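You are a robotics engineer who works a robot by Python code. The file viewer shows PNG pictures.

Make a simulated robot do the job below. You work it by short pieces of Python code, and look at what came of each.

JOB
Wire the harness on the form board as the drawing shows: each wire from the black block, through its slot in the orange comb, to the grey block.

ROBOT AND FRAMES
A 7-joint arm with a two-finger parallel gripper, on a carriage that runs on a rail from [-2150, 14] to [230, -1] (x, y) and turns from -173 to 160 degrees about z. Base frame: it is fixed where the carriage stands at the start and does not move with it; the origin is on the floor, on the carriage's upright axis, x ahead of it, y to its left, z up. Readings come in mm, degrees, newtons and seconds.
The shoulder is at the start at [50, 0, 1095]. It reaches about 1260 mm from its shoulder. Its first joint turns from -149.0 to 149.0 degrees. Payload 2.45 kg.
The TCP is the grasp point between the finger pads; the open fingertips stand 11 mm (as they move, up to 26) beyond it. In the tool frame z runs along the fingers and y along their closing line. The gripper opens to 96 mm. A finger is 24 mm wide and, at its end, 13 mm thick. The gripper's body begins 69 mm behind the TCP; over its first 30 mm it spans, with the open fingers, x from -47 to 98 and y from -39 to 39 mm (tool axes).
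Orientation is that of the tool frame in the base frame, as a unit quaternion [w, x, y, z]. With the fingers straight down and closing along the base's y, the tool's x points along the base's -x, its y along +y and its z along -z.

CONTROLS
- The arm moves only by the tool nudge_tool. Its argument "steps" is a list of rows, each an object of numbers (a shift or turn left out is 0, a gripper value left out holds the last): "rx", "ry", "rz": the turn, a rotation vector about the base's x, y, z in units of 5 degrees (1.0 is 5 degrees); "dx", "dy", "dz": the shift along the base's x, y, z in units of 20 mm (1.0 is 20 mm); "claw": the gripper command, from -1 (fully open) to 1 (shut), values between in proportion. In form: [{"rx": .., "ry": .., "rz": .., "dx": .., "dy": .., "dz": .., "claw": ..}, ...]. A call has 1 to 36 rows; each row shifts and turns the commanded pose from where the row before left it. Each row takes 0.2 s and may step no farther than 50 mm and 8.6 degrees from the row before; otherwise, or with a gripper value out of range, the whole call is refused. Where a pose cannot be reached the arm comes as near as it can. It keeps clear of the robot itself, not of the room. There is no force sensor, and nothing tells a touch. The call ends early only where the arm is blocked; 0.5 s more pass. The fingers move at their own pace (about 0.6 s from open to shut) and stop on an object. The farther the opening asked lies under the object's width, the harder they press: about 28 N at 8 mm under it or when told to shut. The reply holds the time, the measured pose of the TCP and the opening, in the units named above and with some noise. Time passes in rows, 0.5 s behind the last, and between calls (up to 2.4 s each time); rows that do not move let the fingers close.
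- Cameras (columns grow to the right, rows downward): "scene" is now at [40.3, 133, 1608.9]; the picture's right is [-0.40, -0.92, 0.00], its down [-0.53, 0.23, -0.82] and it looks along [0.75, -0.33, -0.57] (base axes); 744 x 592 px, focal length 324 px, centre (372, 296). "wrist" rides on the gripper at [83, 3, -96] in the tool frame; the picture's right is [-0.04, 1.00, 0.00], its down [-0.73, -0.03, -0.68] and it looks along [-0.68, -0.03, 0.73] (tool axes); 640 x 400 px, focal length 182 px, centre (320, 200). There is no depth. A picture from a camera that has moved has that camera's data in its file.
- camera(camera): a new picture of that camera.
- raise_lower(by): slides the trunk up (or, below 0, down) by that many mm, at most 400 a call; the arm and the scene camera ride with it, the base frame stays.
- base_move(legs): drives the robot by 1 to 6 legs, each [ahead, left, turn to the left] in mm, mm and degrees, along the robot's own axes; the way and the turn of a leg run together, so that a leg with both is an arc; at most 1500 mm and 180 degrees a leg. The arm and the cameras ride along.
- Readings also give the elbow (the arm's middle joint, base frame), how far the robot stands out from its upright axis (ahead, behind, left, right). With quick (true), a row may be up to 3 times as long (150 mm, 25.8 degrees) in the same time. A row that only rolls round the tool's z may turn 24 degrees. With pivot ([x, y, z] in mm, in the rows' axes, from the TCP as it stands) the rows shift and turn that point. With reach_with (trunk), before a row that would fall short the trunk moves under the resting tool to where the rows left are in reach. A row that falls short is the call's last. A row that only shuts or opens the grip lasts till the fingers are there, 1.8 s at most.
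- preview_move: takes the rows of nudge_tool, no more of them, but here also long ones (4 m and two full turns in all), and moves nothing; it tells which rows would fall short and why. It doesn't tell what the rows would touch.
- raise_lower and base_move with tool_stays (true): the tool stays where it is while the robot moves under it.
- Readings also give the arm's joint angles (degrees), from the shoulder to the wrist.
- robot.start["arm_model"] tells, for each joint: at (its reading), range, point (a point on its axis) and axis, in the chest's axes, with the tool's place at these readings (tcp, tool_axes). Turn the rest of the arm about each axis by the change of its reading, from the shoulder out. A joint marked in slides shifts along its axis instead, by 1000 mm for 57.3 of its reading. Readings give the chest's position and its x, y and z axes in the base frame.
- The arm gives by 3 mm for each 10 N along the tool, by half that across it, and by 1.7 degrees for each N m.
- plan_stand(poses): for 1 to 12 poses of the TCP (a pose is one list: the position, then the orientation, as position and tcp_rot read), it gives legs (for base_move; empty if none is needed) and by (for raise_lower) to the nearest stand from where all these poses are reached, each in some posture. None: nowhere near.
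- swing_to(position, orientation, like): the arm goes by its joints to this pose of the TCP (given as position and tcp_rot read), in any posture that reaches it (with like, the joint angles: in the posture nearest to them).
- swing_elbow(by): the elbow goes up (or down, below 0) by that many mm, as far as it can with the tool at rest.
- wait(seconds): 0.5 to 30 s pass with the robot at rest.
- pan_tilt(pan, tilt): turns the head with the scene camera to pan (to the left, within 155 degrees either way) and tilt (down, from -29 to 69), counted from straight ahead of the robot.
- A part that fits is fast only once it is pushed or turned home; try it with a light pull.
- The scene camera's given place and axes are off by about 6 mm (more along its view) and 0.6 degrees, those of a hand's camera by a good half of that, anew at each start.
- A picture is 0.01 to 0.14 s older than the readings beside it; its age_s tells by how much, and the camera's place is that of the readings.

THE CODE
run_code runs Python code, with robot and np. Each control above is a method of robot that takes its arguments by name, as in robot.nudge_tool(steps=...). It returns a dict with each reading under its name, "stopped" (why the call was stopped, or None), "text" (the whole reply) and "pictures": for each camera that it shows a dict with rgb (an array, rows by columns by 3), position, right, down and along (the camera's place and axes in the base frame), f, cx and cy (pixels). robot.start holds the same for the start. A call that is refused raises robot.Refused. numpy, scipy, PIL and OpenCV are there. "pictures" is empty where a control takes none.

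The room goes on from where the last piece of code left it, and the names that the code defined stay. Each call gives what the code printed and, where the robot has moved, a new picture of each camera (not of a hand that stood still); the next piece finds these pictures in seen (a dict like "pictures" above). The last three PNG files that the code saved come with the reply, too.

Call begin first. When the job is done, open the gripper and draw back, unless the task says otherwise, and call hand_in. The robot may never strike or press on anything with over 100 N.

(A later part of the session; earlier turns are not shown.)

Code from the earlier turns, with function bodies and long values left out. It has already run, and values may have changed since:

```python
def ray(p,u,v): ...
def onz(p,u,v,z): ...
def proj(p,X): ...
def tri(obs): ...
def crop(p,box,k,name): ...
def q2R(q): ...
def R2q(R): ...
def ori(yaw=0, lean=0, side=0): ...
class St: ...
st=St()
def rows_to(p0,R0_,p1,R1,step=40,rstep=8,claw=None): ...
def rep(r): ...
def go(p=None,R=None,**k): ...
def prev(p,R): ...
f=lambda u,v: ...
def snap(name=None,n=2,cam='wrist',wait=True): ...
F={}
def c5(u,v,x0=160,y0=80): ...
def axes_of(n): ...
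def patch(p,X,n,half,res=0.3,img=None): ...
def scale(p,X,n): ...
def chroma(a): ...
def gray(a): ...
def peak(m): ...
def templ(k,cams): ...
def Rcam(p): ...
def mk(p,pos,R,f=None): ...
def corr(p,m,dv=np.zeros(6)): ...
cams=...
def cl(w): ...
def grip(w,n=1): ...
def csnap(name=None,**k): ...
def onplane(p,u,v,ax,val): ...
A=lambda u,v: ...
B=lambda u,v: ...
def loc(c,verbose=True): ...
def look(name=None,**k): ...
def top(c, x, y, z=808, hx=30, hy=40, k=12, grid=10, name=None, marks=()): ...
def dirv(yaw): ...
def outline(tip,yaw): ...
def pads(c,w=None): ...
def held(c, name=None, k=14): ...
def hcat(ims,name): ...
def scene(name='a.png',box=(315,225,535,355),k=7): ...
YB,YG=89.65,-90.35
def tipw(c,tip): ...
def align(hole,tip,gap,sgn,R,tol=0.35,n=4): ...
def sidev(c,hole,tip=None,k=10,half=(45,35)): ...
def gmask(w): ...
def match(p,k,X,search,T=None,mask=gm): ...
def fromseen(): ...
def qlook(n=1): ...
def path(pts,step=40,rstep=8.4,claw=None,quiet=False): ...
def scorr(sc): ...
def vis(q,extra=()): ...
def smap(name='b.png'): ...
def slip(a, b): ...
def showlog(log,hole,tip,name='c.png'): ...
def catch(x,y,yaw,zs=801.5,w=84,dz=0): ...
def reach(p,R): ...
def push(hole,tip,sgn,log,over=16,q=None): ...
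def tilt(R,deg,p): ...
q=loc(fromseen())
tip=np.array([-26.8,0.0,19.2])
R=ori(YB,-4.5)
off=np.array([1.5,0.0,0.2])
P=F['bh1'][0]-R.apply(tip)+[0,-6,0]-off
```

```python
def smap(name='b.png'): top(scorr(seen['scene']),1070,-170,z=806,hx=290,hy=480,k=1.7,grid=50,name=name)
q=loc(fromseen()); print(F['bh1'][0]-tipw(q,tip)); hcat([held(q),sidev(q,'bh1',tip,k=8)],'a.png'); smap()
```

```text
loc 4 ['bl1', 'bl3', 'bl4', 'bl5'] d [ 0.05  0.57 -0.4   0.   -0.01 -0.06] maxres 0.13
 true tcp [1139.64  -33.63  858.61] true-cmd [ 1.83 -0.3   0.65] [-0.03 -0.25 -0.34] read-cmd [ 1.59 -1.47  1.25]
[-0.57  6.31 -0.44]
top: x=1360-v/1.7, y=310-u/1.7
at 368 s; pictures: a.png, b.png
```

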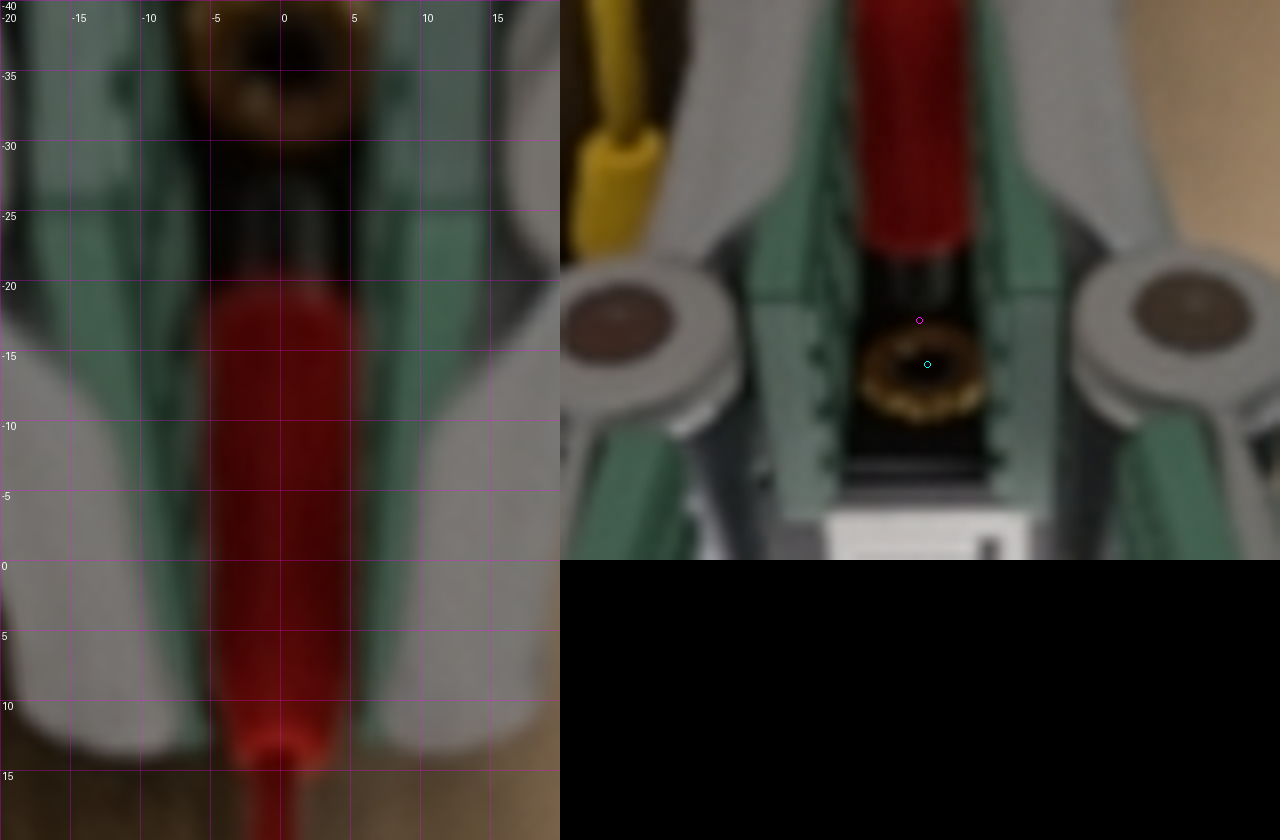

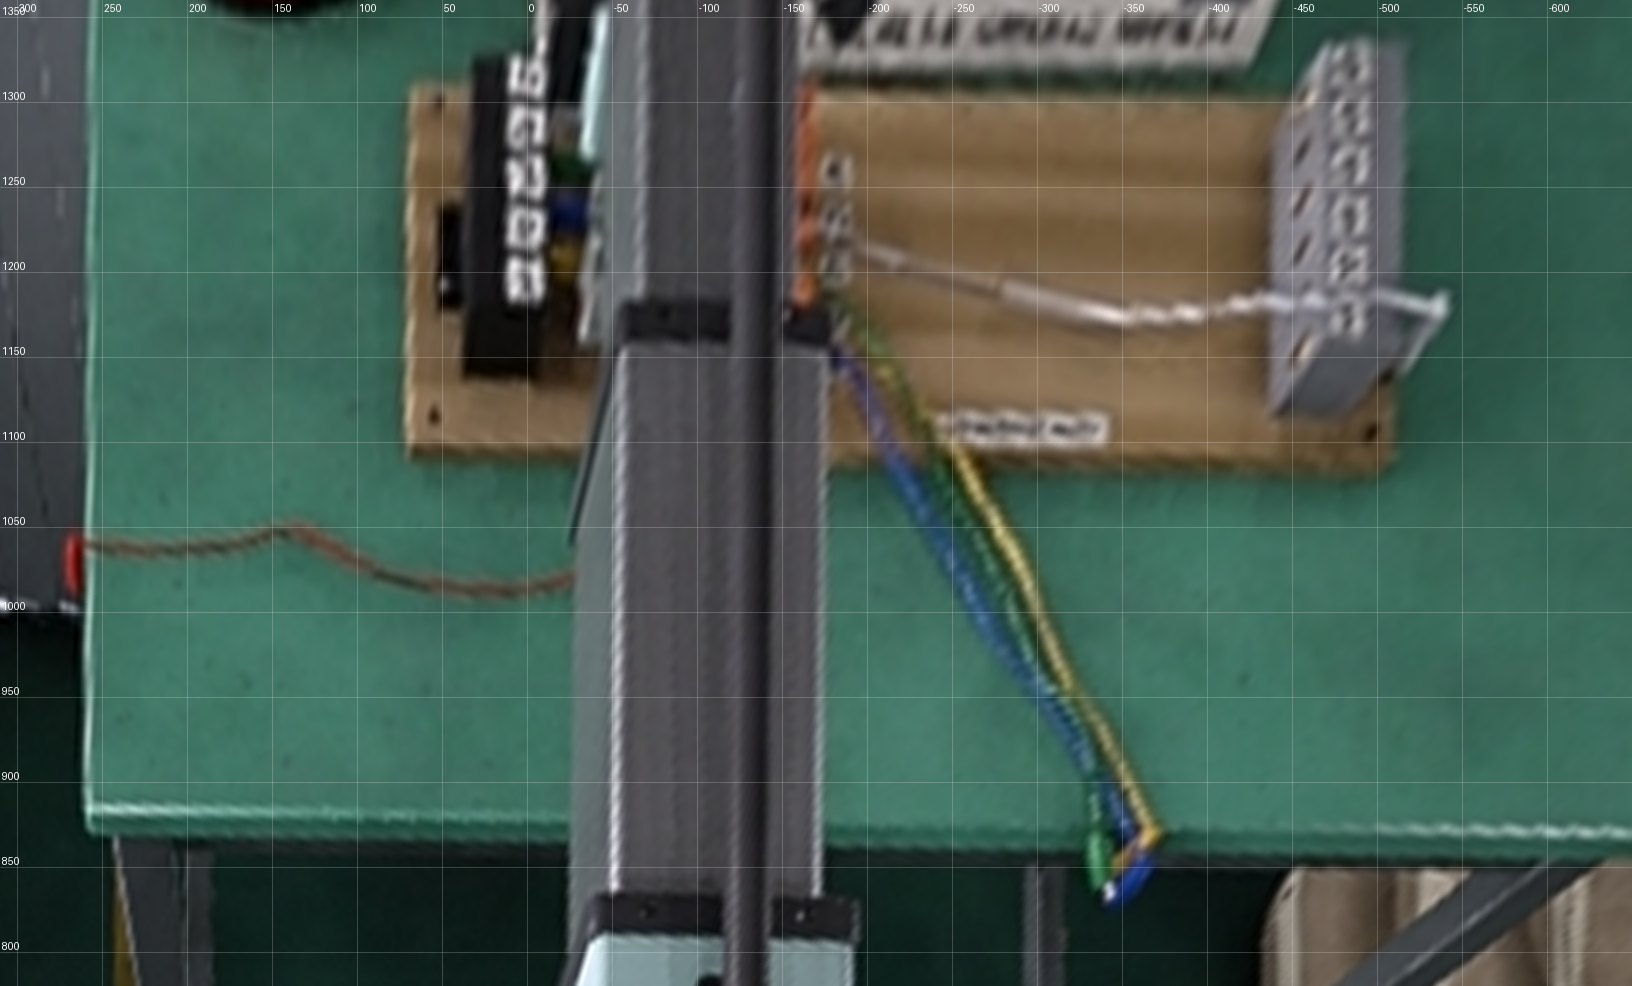

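```python
log=[]
try:
    ph=push('bh1',tip,1,log,q=q)
    path([(ph,None,4),('w',17.5),(ph+[0,0,30],None,15),(ph+[0,-20,70],None,48),('set',60),([1130,-250,960],ori(45,0),48)])
    path([('roll',-45),([1100,-520,925],ori(0,0),48)])
finally:
    showlog(log,'bh1',tip)
```

```text
tip err [-0.57  1.31 -0.44]
 loc 3 ['bl3', 'bl4', 'bl5'] d [-0.12 -0.26 -0.05 -0.01  0.02 -0.06] maxres 0.18
 true tcp [1139.27  -15.17  858.55] true-cmd [ 2.03 -4.14  1.04] [-0.58 -0.33 -0.47] read-cmd [ 1.76 -4.77  0.79]
  depth 11.944904041681214 slip (np.float64(-0.2125), 0.9095261096954346) lat [ -0.29 -11.94  -0.15]
 loc 3 ['bl3', 'bl4', 'bl5'] d [ 0.81 -0.06  0.19  0.01 -0.01 -0.06] maxres 0.15
 true tcp [1139.28  -15.58  858.45] true-cmd [2.04 2.   0.94] [ 0.01 -0.27 -0.31] read-cmd [1.86 1.78 0.59]
  depth under pull 11.759784057487982
t 378.9 pos [1131.7, -250.9, 960.6] err [ 1.7 -0.9  0.6] rerr [-0.09  0.21 -0.18] grip 59.6 stop None
t 381.4 pos [1101.8, -521.1, 926.2] err [ 1.8 -1.1  1.2] rerr [0.11 0.23 0.23] grip 59.6 stop None
at 382 s; pictures: scene, wrist, c.png
```

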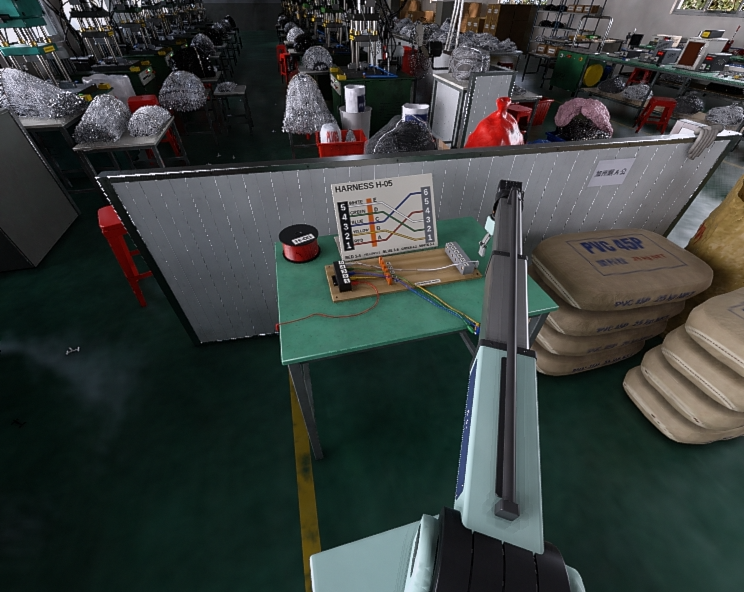

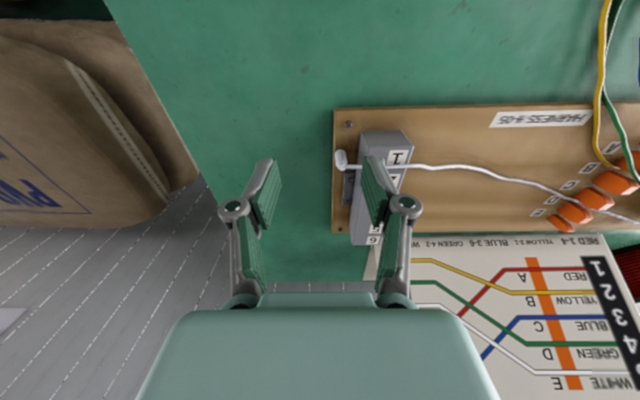

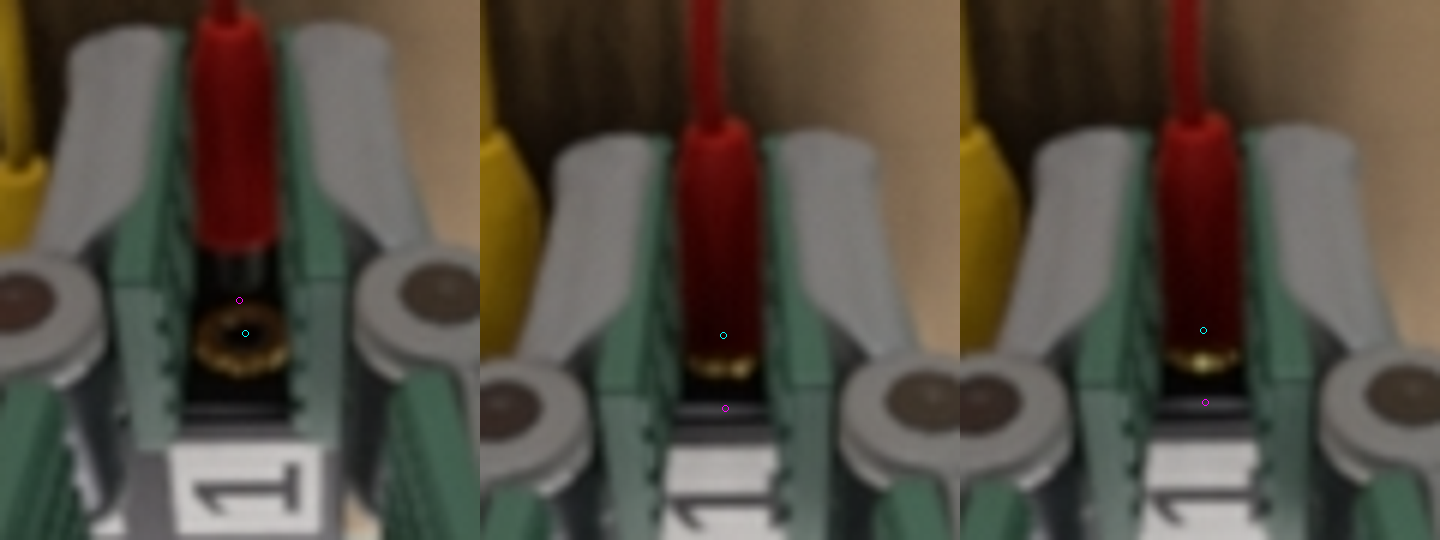

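```python
q=loc(fromseen()); crop(q,(200,60,480,260),6,'a.png'); smap()
```

```text
loc 4 ['LB', 'LC', 'gl6', 'H2'] d [-0.55  0.33  0.28 -0.18  0.13 -0.04] maxres 0.08
 true tcp [1100.42 -522.06  926.59] true-cmd [ 0.42 -2.06  1.59] [-0.23  0.32 -0.06] read-cmd [ 1.8 -1.1  1.2]
top: x=1360-v/1.7, y=310-u/1.7
at 382 s; pictures: a.png, b.png
```

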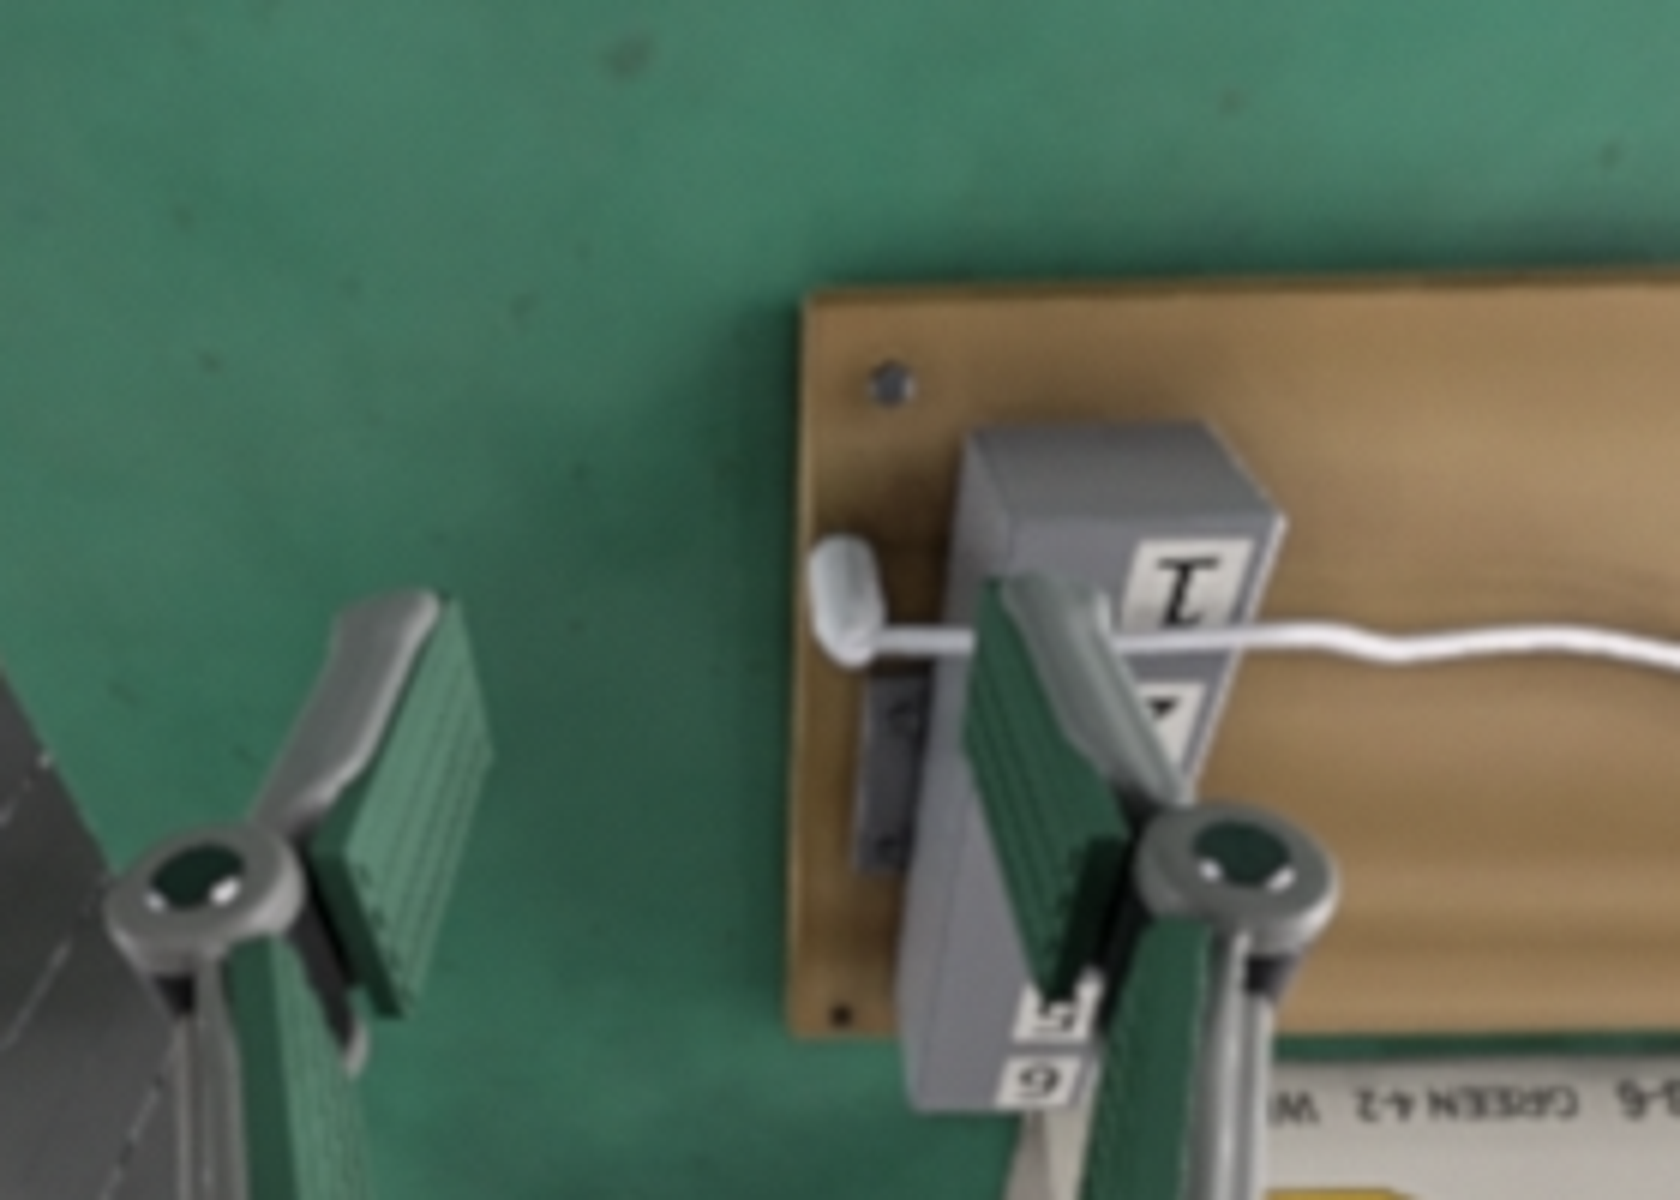

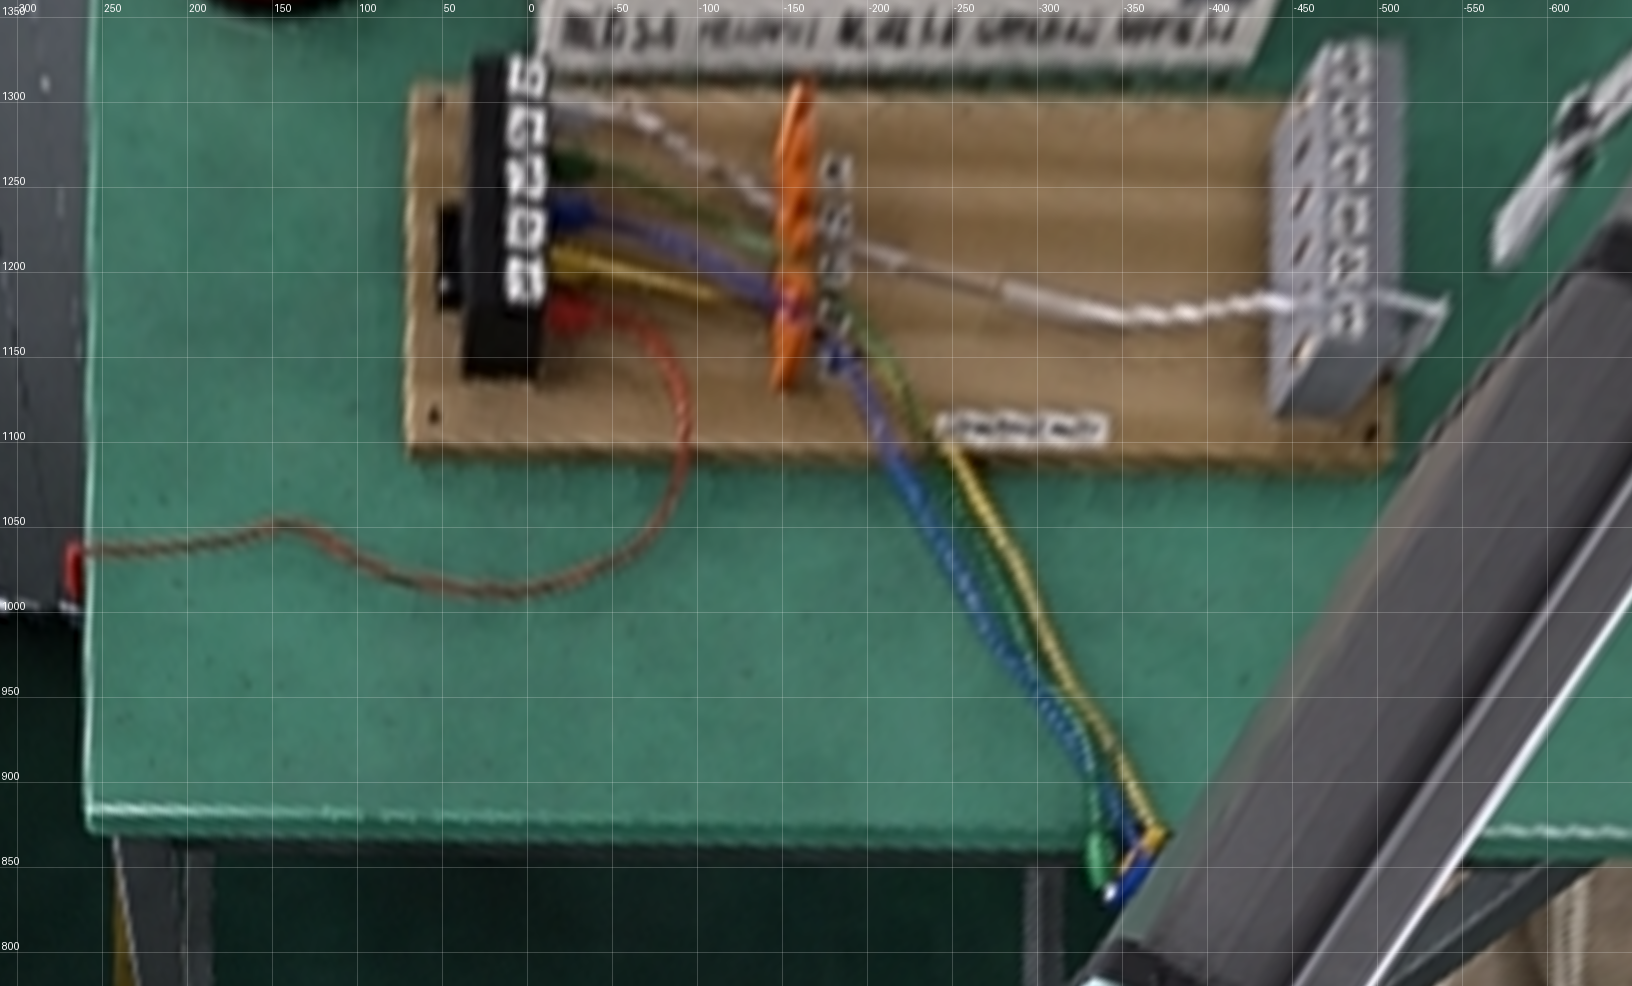

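```python
sc=scorr(seen['scene'])
print(tri([(q,200+857/6,60+645/6),(sc,*proj(sc,[1178,-537,806]))]))
for u,v in ((857,645),(960,640),(1120,638),(1310,632)): print(onz(q,200+u/6,60+v/6,857))
print(onz(q,200+840/6,60+545/6,832))
```

```text
(array([1131.26, -499.97,  849.  ]), [array([-0.8, -1.8]), array([-0.4, -0.4])])
[1128.42 -499.94  857.  ]
[1127.92 -482.44  857.  ]
[1128.3  -455.35  857.  ]
[1128.03 -423.61  857.  ]
[1122.74 -501.28  832.  ]
at 382 s; pictures: none, as the robot has not moved
```

```python
d_=dirv(-128); S_=np.array([1222,-150,0.])
path([('set',26),([1128,-461,910],ori(-42,0),48),('roll',-48),('hold',1),([1128,-461,879.3],None,15),('hold',1),('w',0),('hold',1),([1128,-459,900],None,20),
      (S_+dirv(-115)*322+[0,0,905],ori(-110,0),25),(S_+d_*326+[0,0,885],ori(-128,0),25),('hold',2),(S_+d_*326+[0,0,866],None,12),(S_+d_*296+[0,0,828.5],None,12),('hold',1)])
q=qlook(); crop(q,(200,80,440,240),5,'c.png')
path([('w',20),(st.p+[0,0,22],None,22),('set',44),(st.p+d_*35+[0,0,45],None,30)])
```

```text
t 392.6 pos [1039.9, -384.2, 828.9] err [ 0.14 -0.95  0.4 ] rerr [ 0.2  -0.16  0.05] grip 1.0 stop None
 loc 3 ['gh1', 'gh2', 'gl2'] d [ 0.17  0.77 -0.43  0.03  0.03  0.06] maxres 0.12
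 true tcp [1040.68 -383.43  830.31] true-cmd [ 0.91 -0.18  1.81] [ 0.22 -0.15  0.01] read-cmd [ 0.14 -0.95  0.4 ]
t 395.9 pos [1018.9, -410.6, 874.8] err [0.68 0.23 1.3 ] rerr [ 0.41 -0.31 -0.05] grip 44.2 stop None
at 396 s; pictures: scene, wrist, c.png
```

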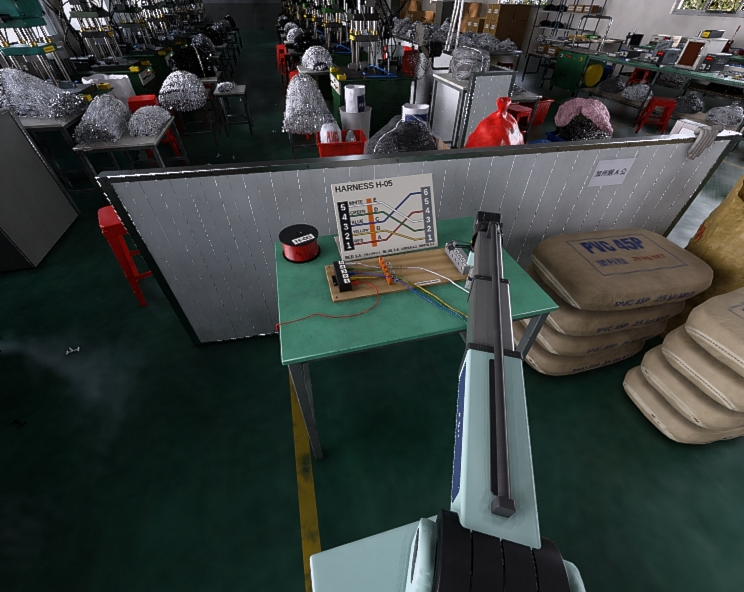

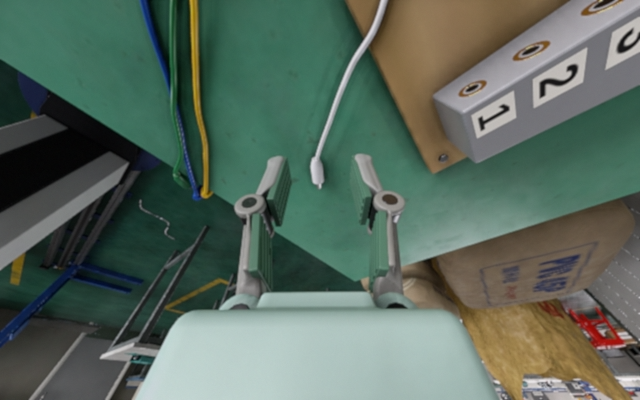

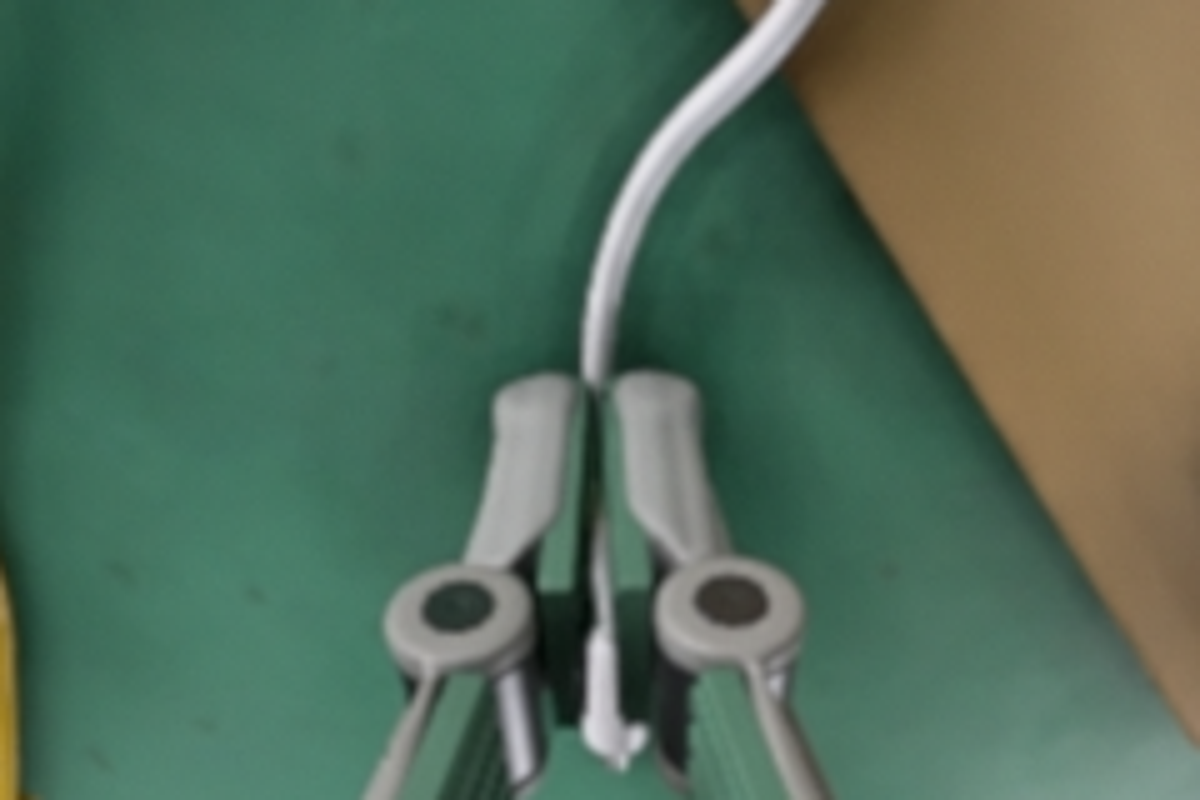

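```python
q=loc(fromseen()); top(q,1010,-420,z=807.8,hx=80,hy=90,k=7,grid=10,name='a.png'); smap()
```

```text
loc 4 ['gh1', 'gl1', 'gh2', 'gl2'] d [-0.38  0.51 -0.14  0.   -0.05 -0.03] maxres 0.22
 true tcp [1019.39 -410.03  874.8 ] true-cmd [1.17 0.8  1.3 ] [ 0.19 -0.21 -0.01] read-cmd [0.68 0.23 1.3 ]
top: x=1090-v/7, y=-330-u/7
top: x=1360-v/1.7, y=310-u/1.7
at 396 s; pictures: a.png, b.png
```

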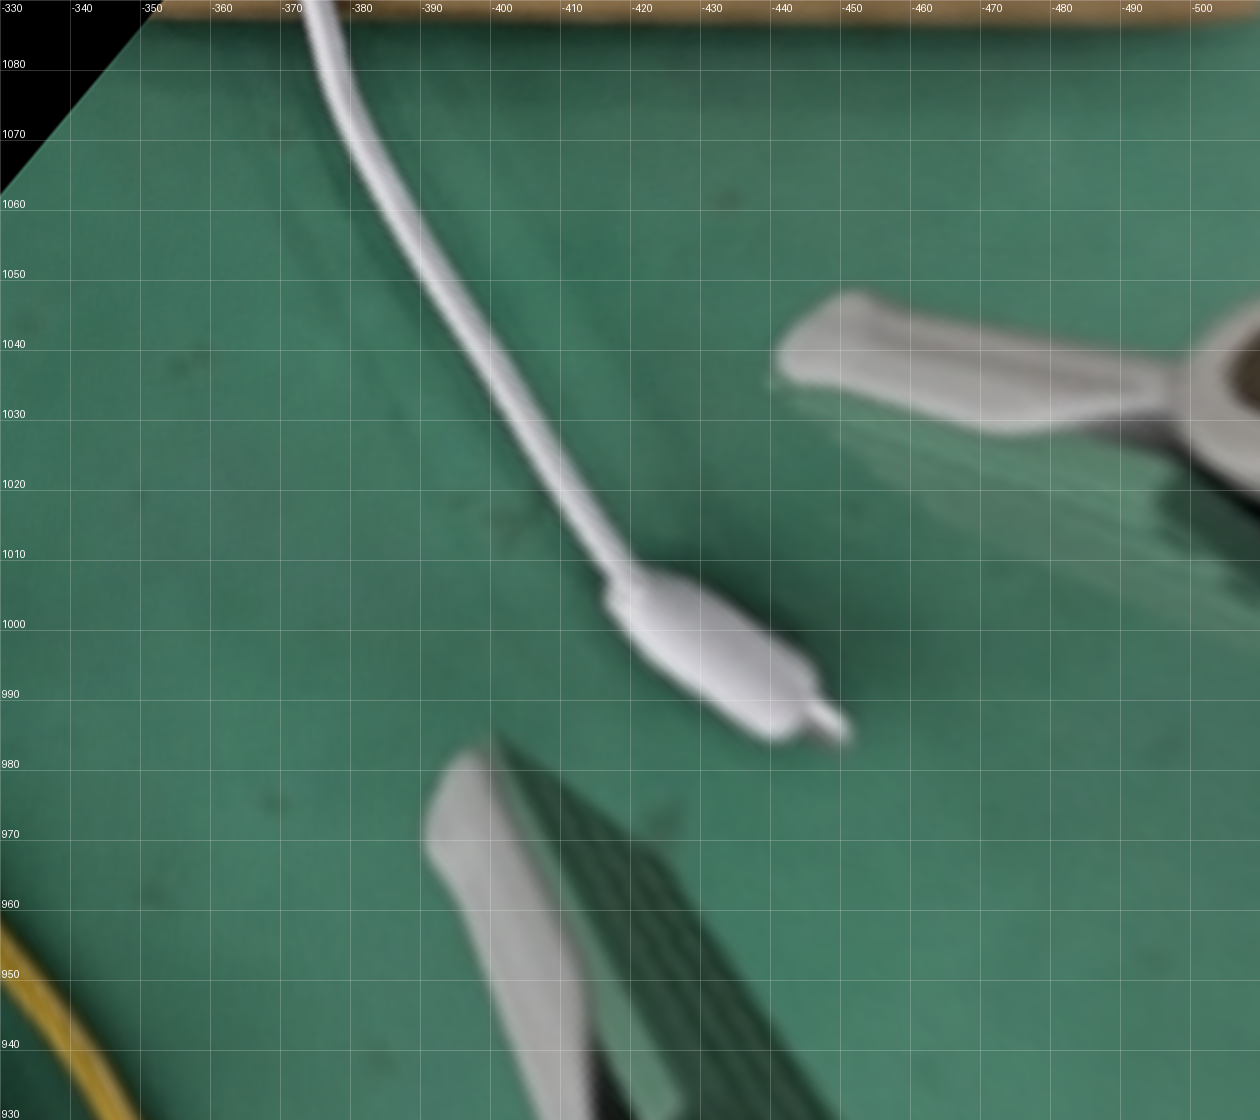

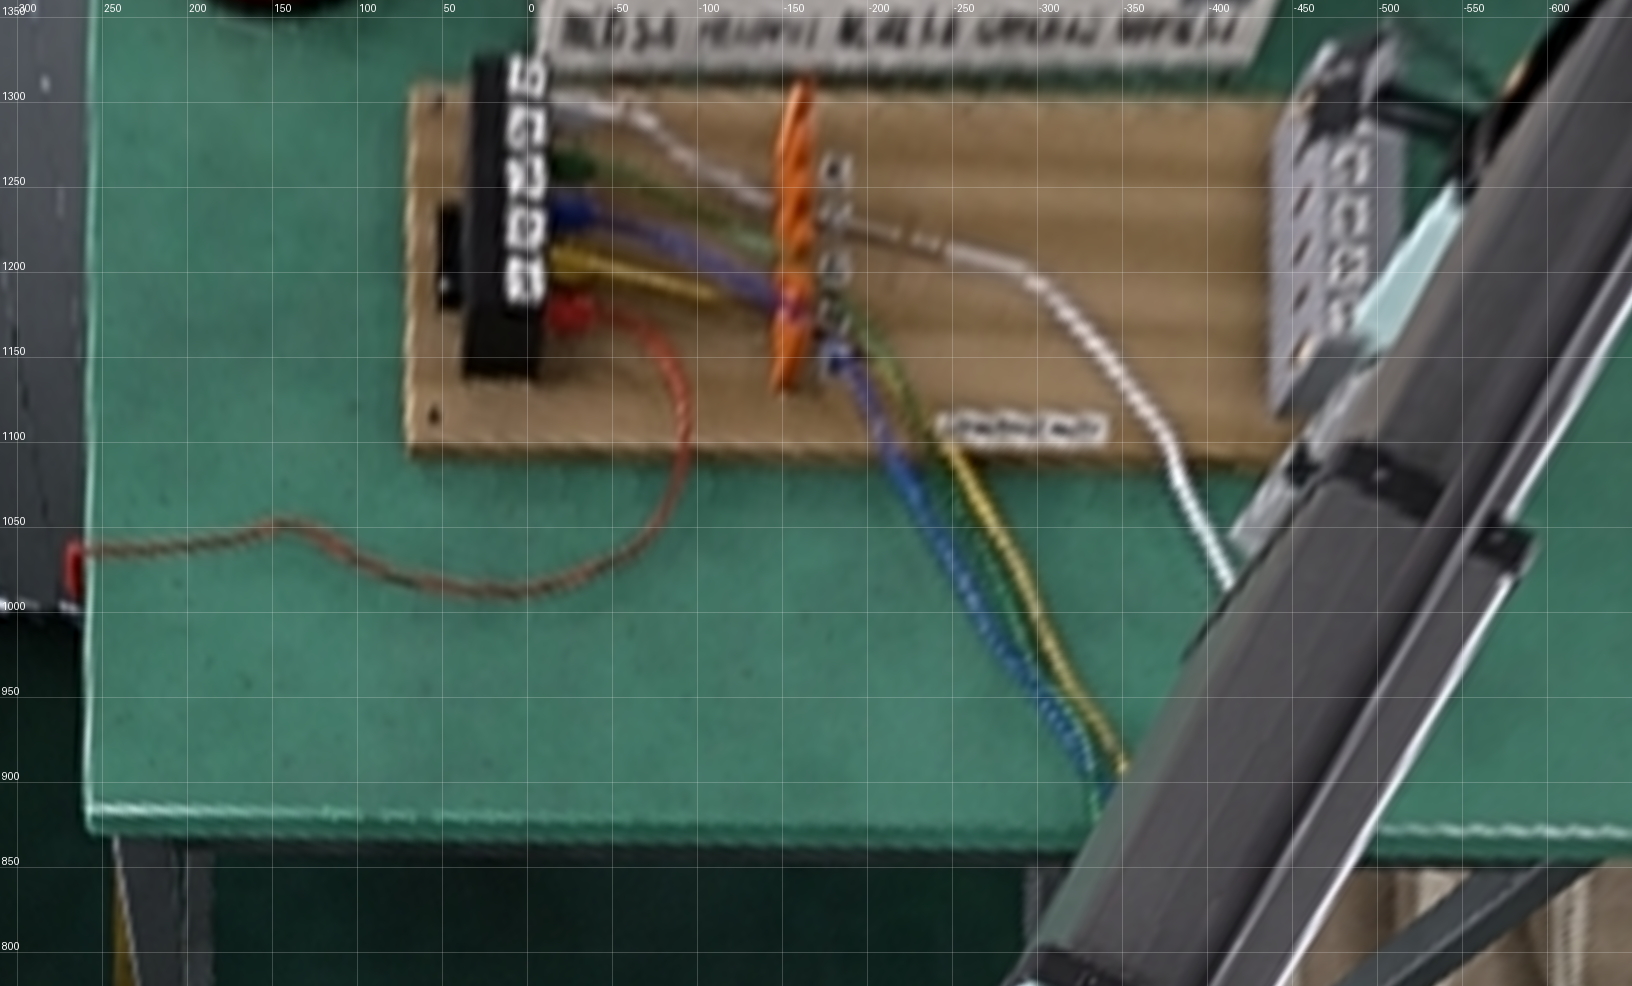

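```python
def grasp(tail,tipp,w=50,zs=801.5,back=12.5,off=None,dz=0):
    tail=np.array(tail,float); d=np.array(tipp,float)-tail; L=np.linalg.norm(d); d/=L
    yaw=np.degrees(np.arctan2(d[1],d[0])); c_=tail+d*back
    off=np.clip(q['pt']-q['cmd'],-1.5,1.5)*0.7 if off is None else np.array(off)
    print('len',L,'yaw',yaw,'at',c_,'off',off)
    path(catch(c_[0]-off[0],c_[1]-off[1],yaw,zs=zs,w=w,dz=dz-0.3-off[2]))
grasp((1006.5,-419),(984,-451),w=46)
```

```text
len 39.1184099881373 yaw -125.11201118442222 at [ 999.31 -429.23] off [0.82 0.56 0.91]
t 401.5 pos [998.1, -429.2, 828.8] err [-0.39  0.58  0.51] rerr [ 0.26 -0.25 -0.22] grip 0.0 stop None
at 402 s; pictures: scene, wrist
```

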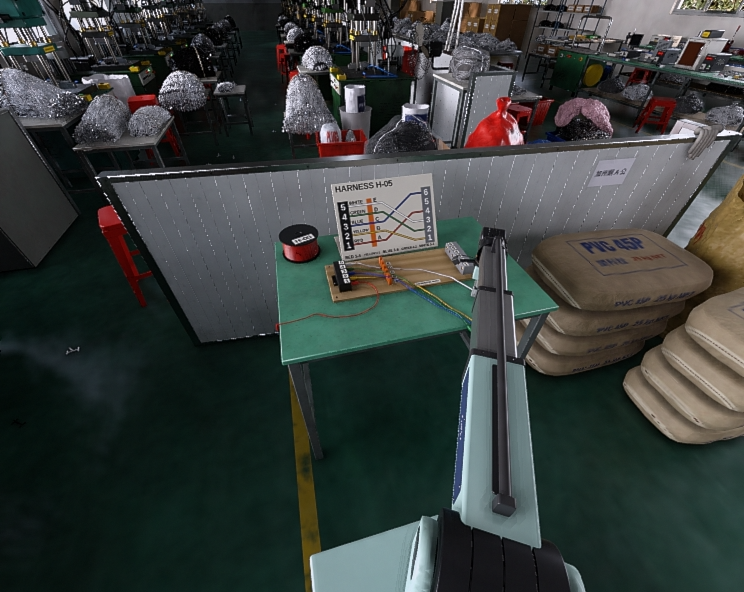

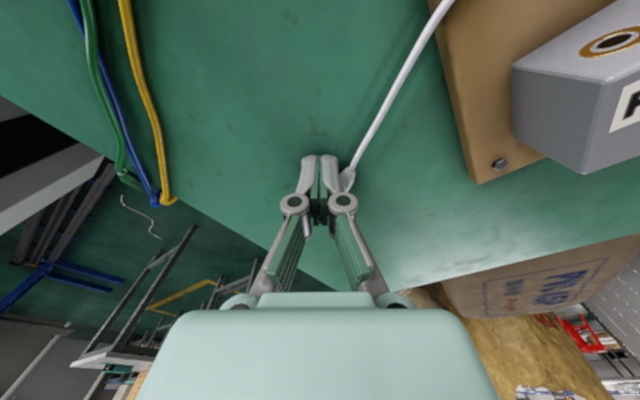

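```python
q=loc(fromseen()); vis(q)
```

```text
loc: no features
 true tcp [ 999.06 -428.26  829.21] true-cmd [0.57 1.52 0.92] [ 0.13 -0.2  -0.23] read-cmd [-0.39  0.58  0.51]
at 402 s; pictures: a.png
```

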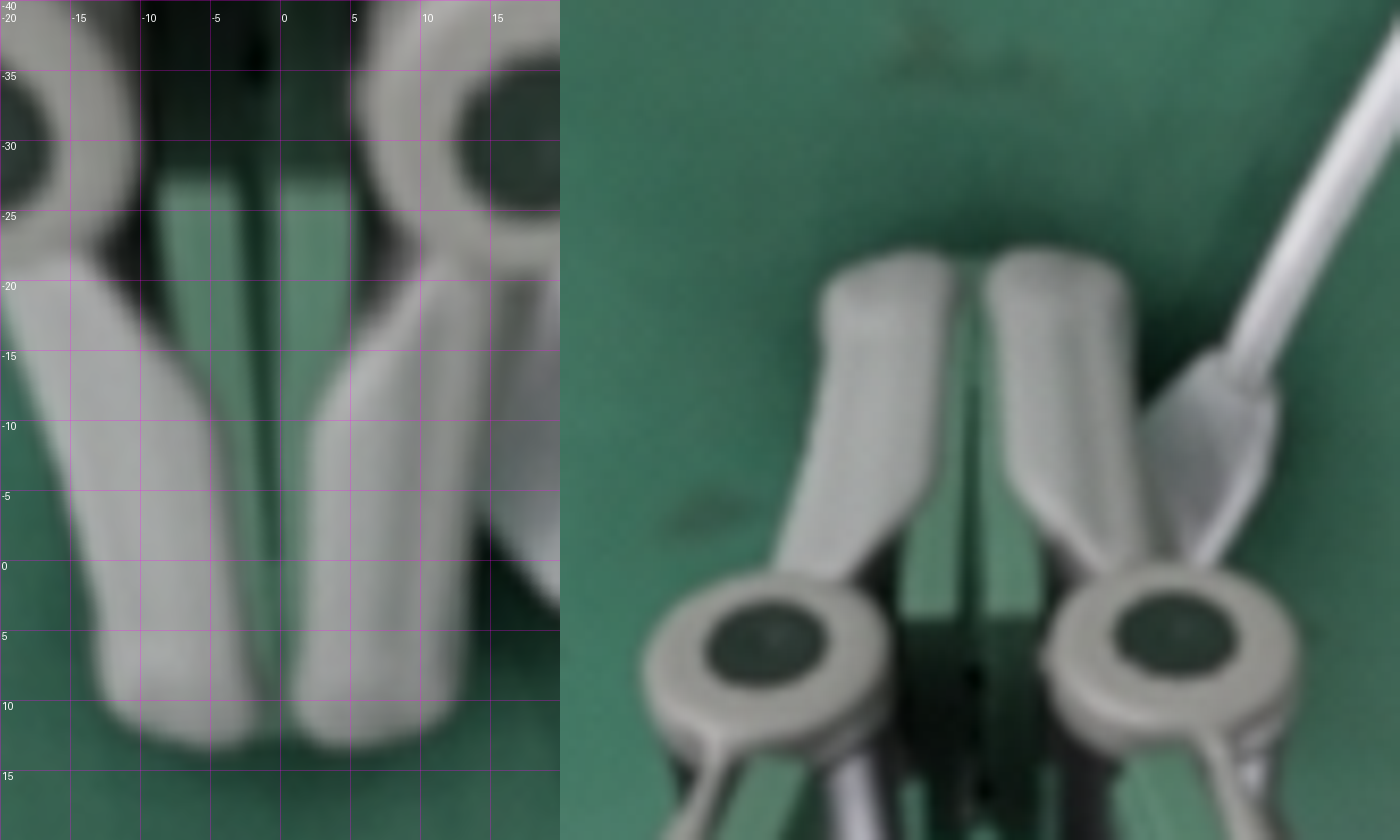

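```python
tl=onz(q,270+(1245-560)/8.4,125+375/8.4,807.8); w2=onz(q,400,80,808); print(tl,w2)
d_=(tl-w2)[:2]; d_/=np.linalg.norm(d_)
c_=tl[:2]+d_*12.5; yw=np.degrees(np.arctan2(d_[1],d_[0])); print(c_,yw)
path([(st.p+[0,0,20],None,25),('hold',1),('set',84)]+catch(c_[0]-0.7,c_[1]-0.7,yw,dz=-1.1))
```

```text
[1018.36 -441.    807.8 ] [1066.57 -408.43  808.  ]
[1008. -448.] -145.95330171110623
t 407.8 pos [1008.3, -449.7, 827.7] err [ 1.  -1.  -0.7] rerr [ 0.36 -0.01 -0.22] grip 11.2 stop None
at 408 s; pictures: scene, wrist
```

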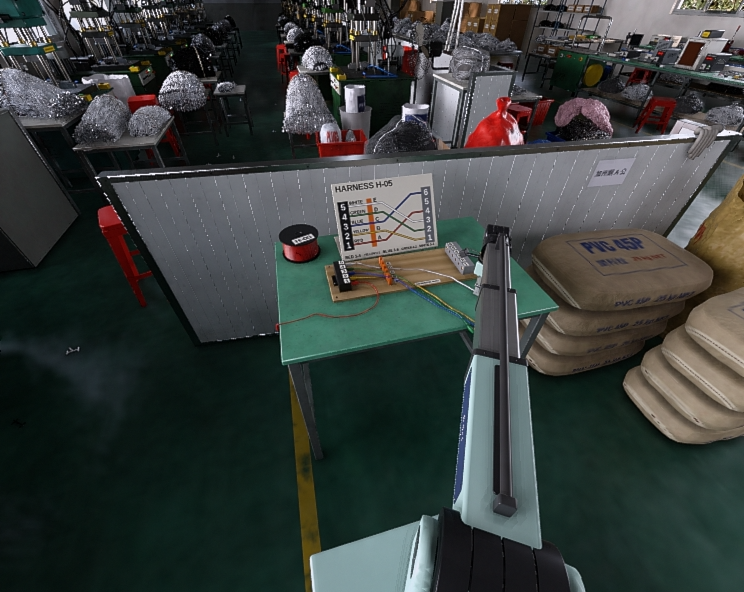

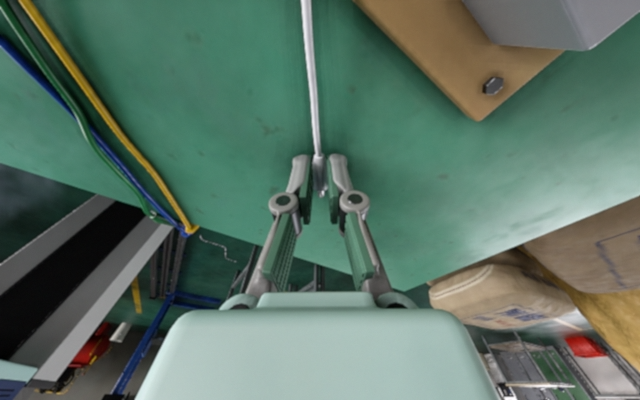

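```python
q=loc(fromseen()); vis(q)
```

```text
loc: no features
 true tcp [1007.12 -449.26  829.53] true-cmd [-0.18 -0.55  1.13] [ 0.27 -0.08 -0.34] read-cmd [ 1.  -1.  -0.7]
at 408 s; pictures: a.png
```

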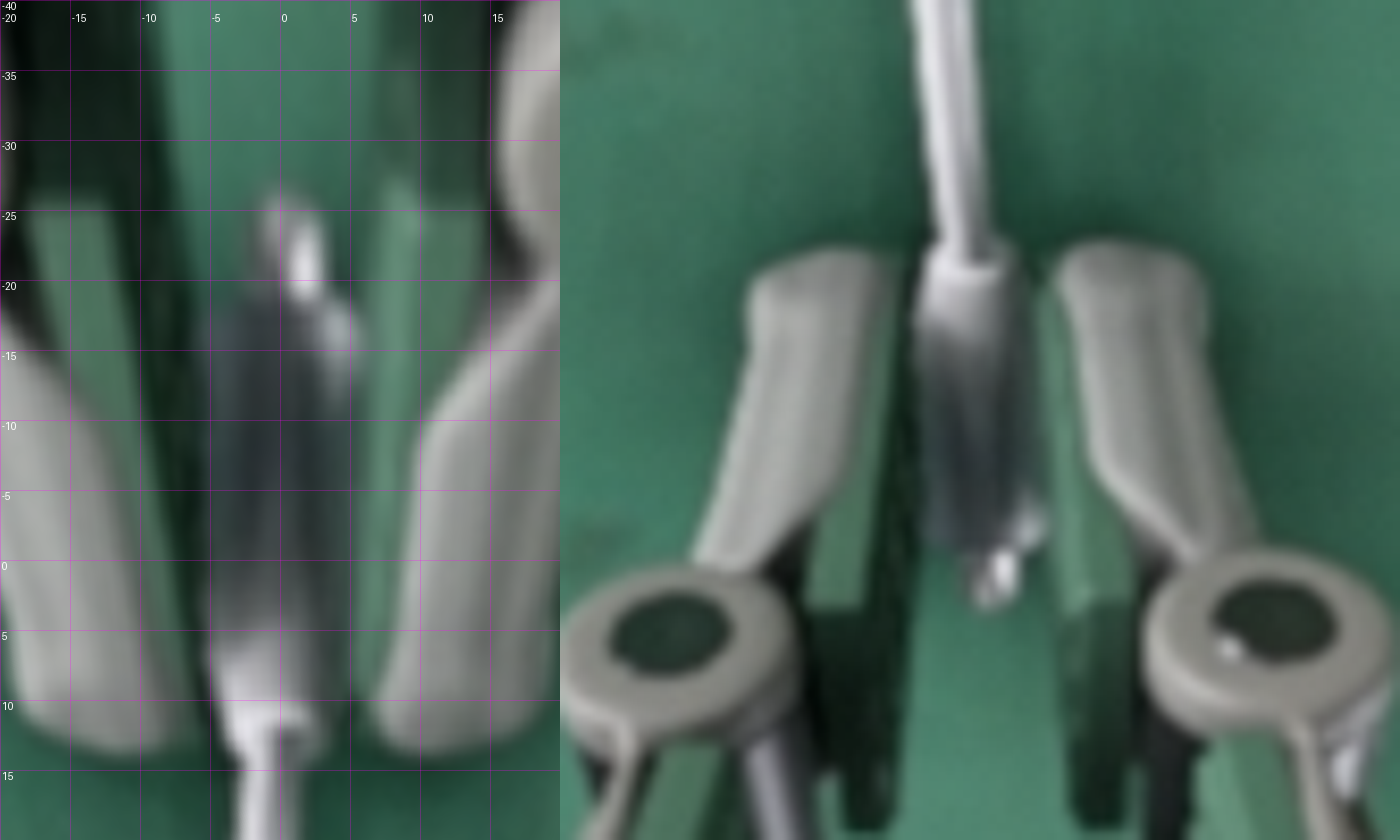

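```python
tr=dict(red=[(1187,184),(1100,193),(1000,208),(950,205),(830,217),(680,217),(590,208),(530,222),(450,231),(410,231),(340,243),(276,246)],
blue=[(1145,281),(1000,306),(900,334),(840,350),(760,350),(660,355),(580,351),(450,362),(320,378)],
white=[(1253,375),(1140,380),(1100,376),(1050,377),(980,367),(910,349),(820,305),(720,291),(600,287),(560,303),(447,340)],
green=[(1028,405),(940,416),(870,420),(800,428),(700,428),(600,410),(480,407),(400,402),(340,408),(245,408)],
yellow=[(1127,435),(1000,437),(930,448),(820,442),(700,434),(620,438),(530,432),(450,444),(365,445)])
LEN={}
for k,v in tr.items():
    X=np.array([onz(cams['s1'],u/2.5,w/2.5,807.5 if i in(0,len(v)-1) else 804.5) for i,(u,w) in enumerate(v)]); LEN[k]=np.linalg.norm(np.diff(X,axis=0),axis=1).sum(); print(k,LEN[k],X[0],X[-1])
a,b=cams['s3'],cams['s5']
A=lambda u,v:(a,160+u/5,40+v/5); B=lambda u,v:(b,160+u/5,40+v/5)
print('top front',tri([A(705,760),B(703,725)]),tri([A(769,758),B(771,722)]))
print('shoulder',tri([A(690,725),B(686,672)]))
for uv in((702,672),(783,670),(829,668),(914,666)): print('base',onz(a,*A(*uv)[1:],813.5))
c5_=cams['c5']; print(onz(c5_,1633-1280,462-400,813.5))
```

```text
red 491.88439205986646 [908.91  -1.93 807.5 ] [ 920.95 -491.97  807.5 ]
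blue 492.3502196967132 [953.52 -11.25 807.5 ] [ 992.24 -499.76  807.5 ]
white 490.72968436546495 [1006.26   65.45  807.5 ] [ 972.6 -412.7  807.5]
green 495.5339748906107 [1020.59  -63.92  807.5 ] [1009.28 -556.87  807.5 ]
yellow 491.99244130446493 [1041.15    0.82  807.5 ] [1035.34 -489.32  807.5 ]
top front (array([1213.87, -153.84,  844.45]), [array([-0., -0.]), array([ 0., -0.])]) (array([1201.84, -153.44,  843.88]), [array([-0.1,  0. ]), array([ 0.1, -0. ])])
shoulder (array([1217.79, -152.92,  832.45]), [array([0.1, 0. ]), array([-0.1,  0. ])])
base [1217.06 -152.47  813.5 ]
base [1199.58 -152.4   813.5 ]
base [1189.68 -152.59  813.5 ]
base [1171.46 -152.49  813.5 ]
[1123.58 -144.94  813.5 ]
at 408 s; pictures: none, as the robot has not moved
```

```python
SLOT={k:np.array([1138.6+28*i,-147.5-0.18*(i-2),0]) for i,k in enumerate('ABCDE')}
tailT=np.array([12.3,0,21.6])
def anchor(n): return F['bh%d'%n][0]+[-0.2,-29,0]
def arc(n,az,el,D,tl=20,yaw=None):
    T=anchor(n)+D*(dirv(az)*np.cos(np.radians(el))+np.array([0,0,np.sin(np.radians(el))]))
    R=tilt(ori(az if yaw is None else yaw,0),tl,T); p=T-R.apply(tailT)
    L,j=reach(p,R); assert L<1050 and j<113,(L,j,p)
    return p,R
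tip=np.array([-26.3,0.0,21.5]); hq=q
pts=[(st.p+[2,4,30],None,25),(*arc(5,-120,15,465,5),30),(*arc(5,-116,30,470,10),30),(*arc(5,-108,42,475,16),30),(*arc(5,-98,42,478),30),(*arc(5,-90.3,42,480),30),('hold',2)]
pts+=[(*arc(5,-90.3,e,483),s_) for e,s_ in((32,28),(24,22),(18,17),(12,17),(6,17))]+[('hold',1)]
path(pts)
```

```text
t 420.8 pos [1242.7, -521.2, 910.4] err [ 0.64 -0.51  0.98] rerr [0.37 0.08 0.02] grip 11.2 stop None
at 421 s; pictures: scene, wrist
```

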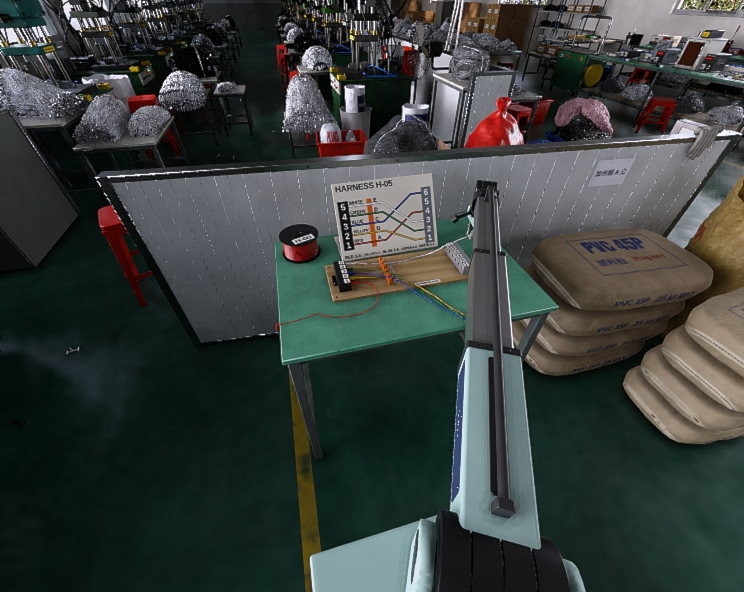

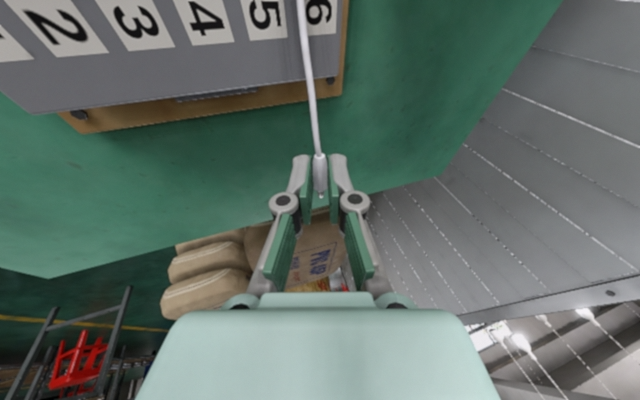

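```python
def combview(name='c.png',p=None):
    p=seen['scene'] if p is None else p
    crop(p,(335,245,475,300),12,name)
combview(); smap()
```

```text
top: x=1360-v/1.7, y=310-u/1.7
at 421 s; pictures: c.png, b.png
```

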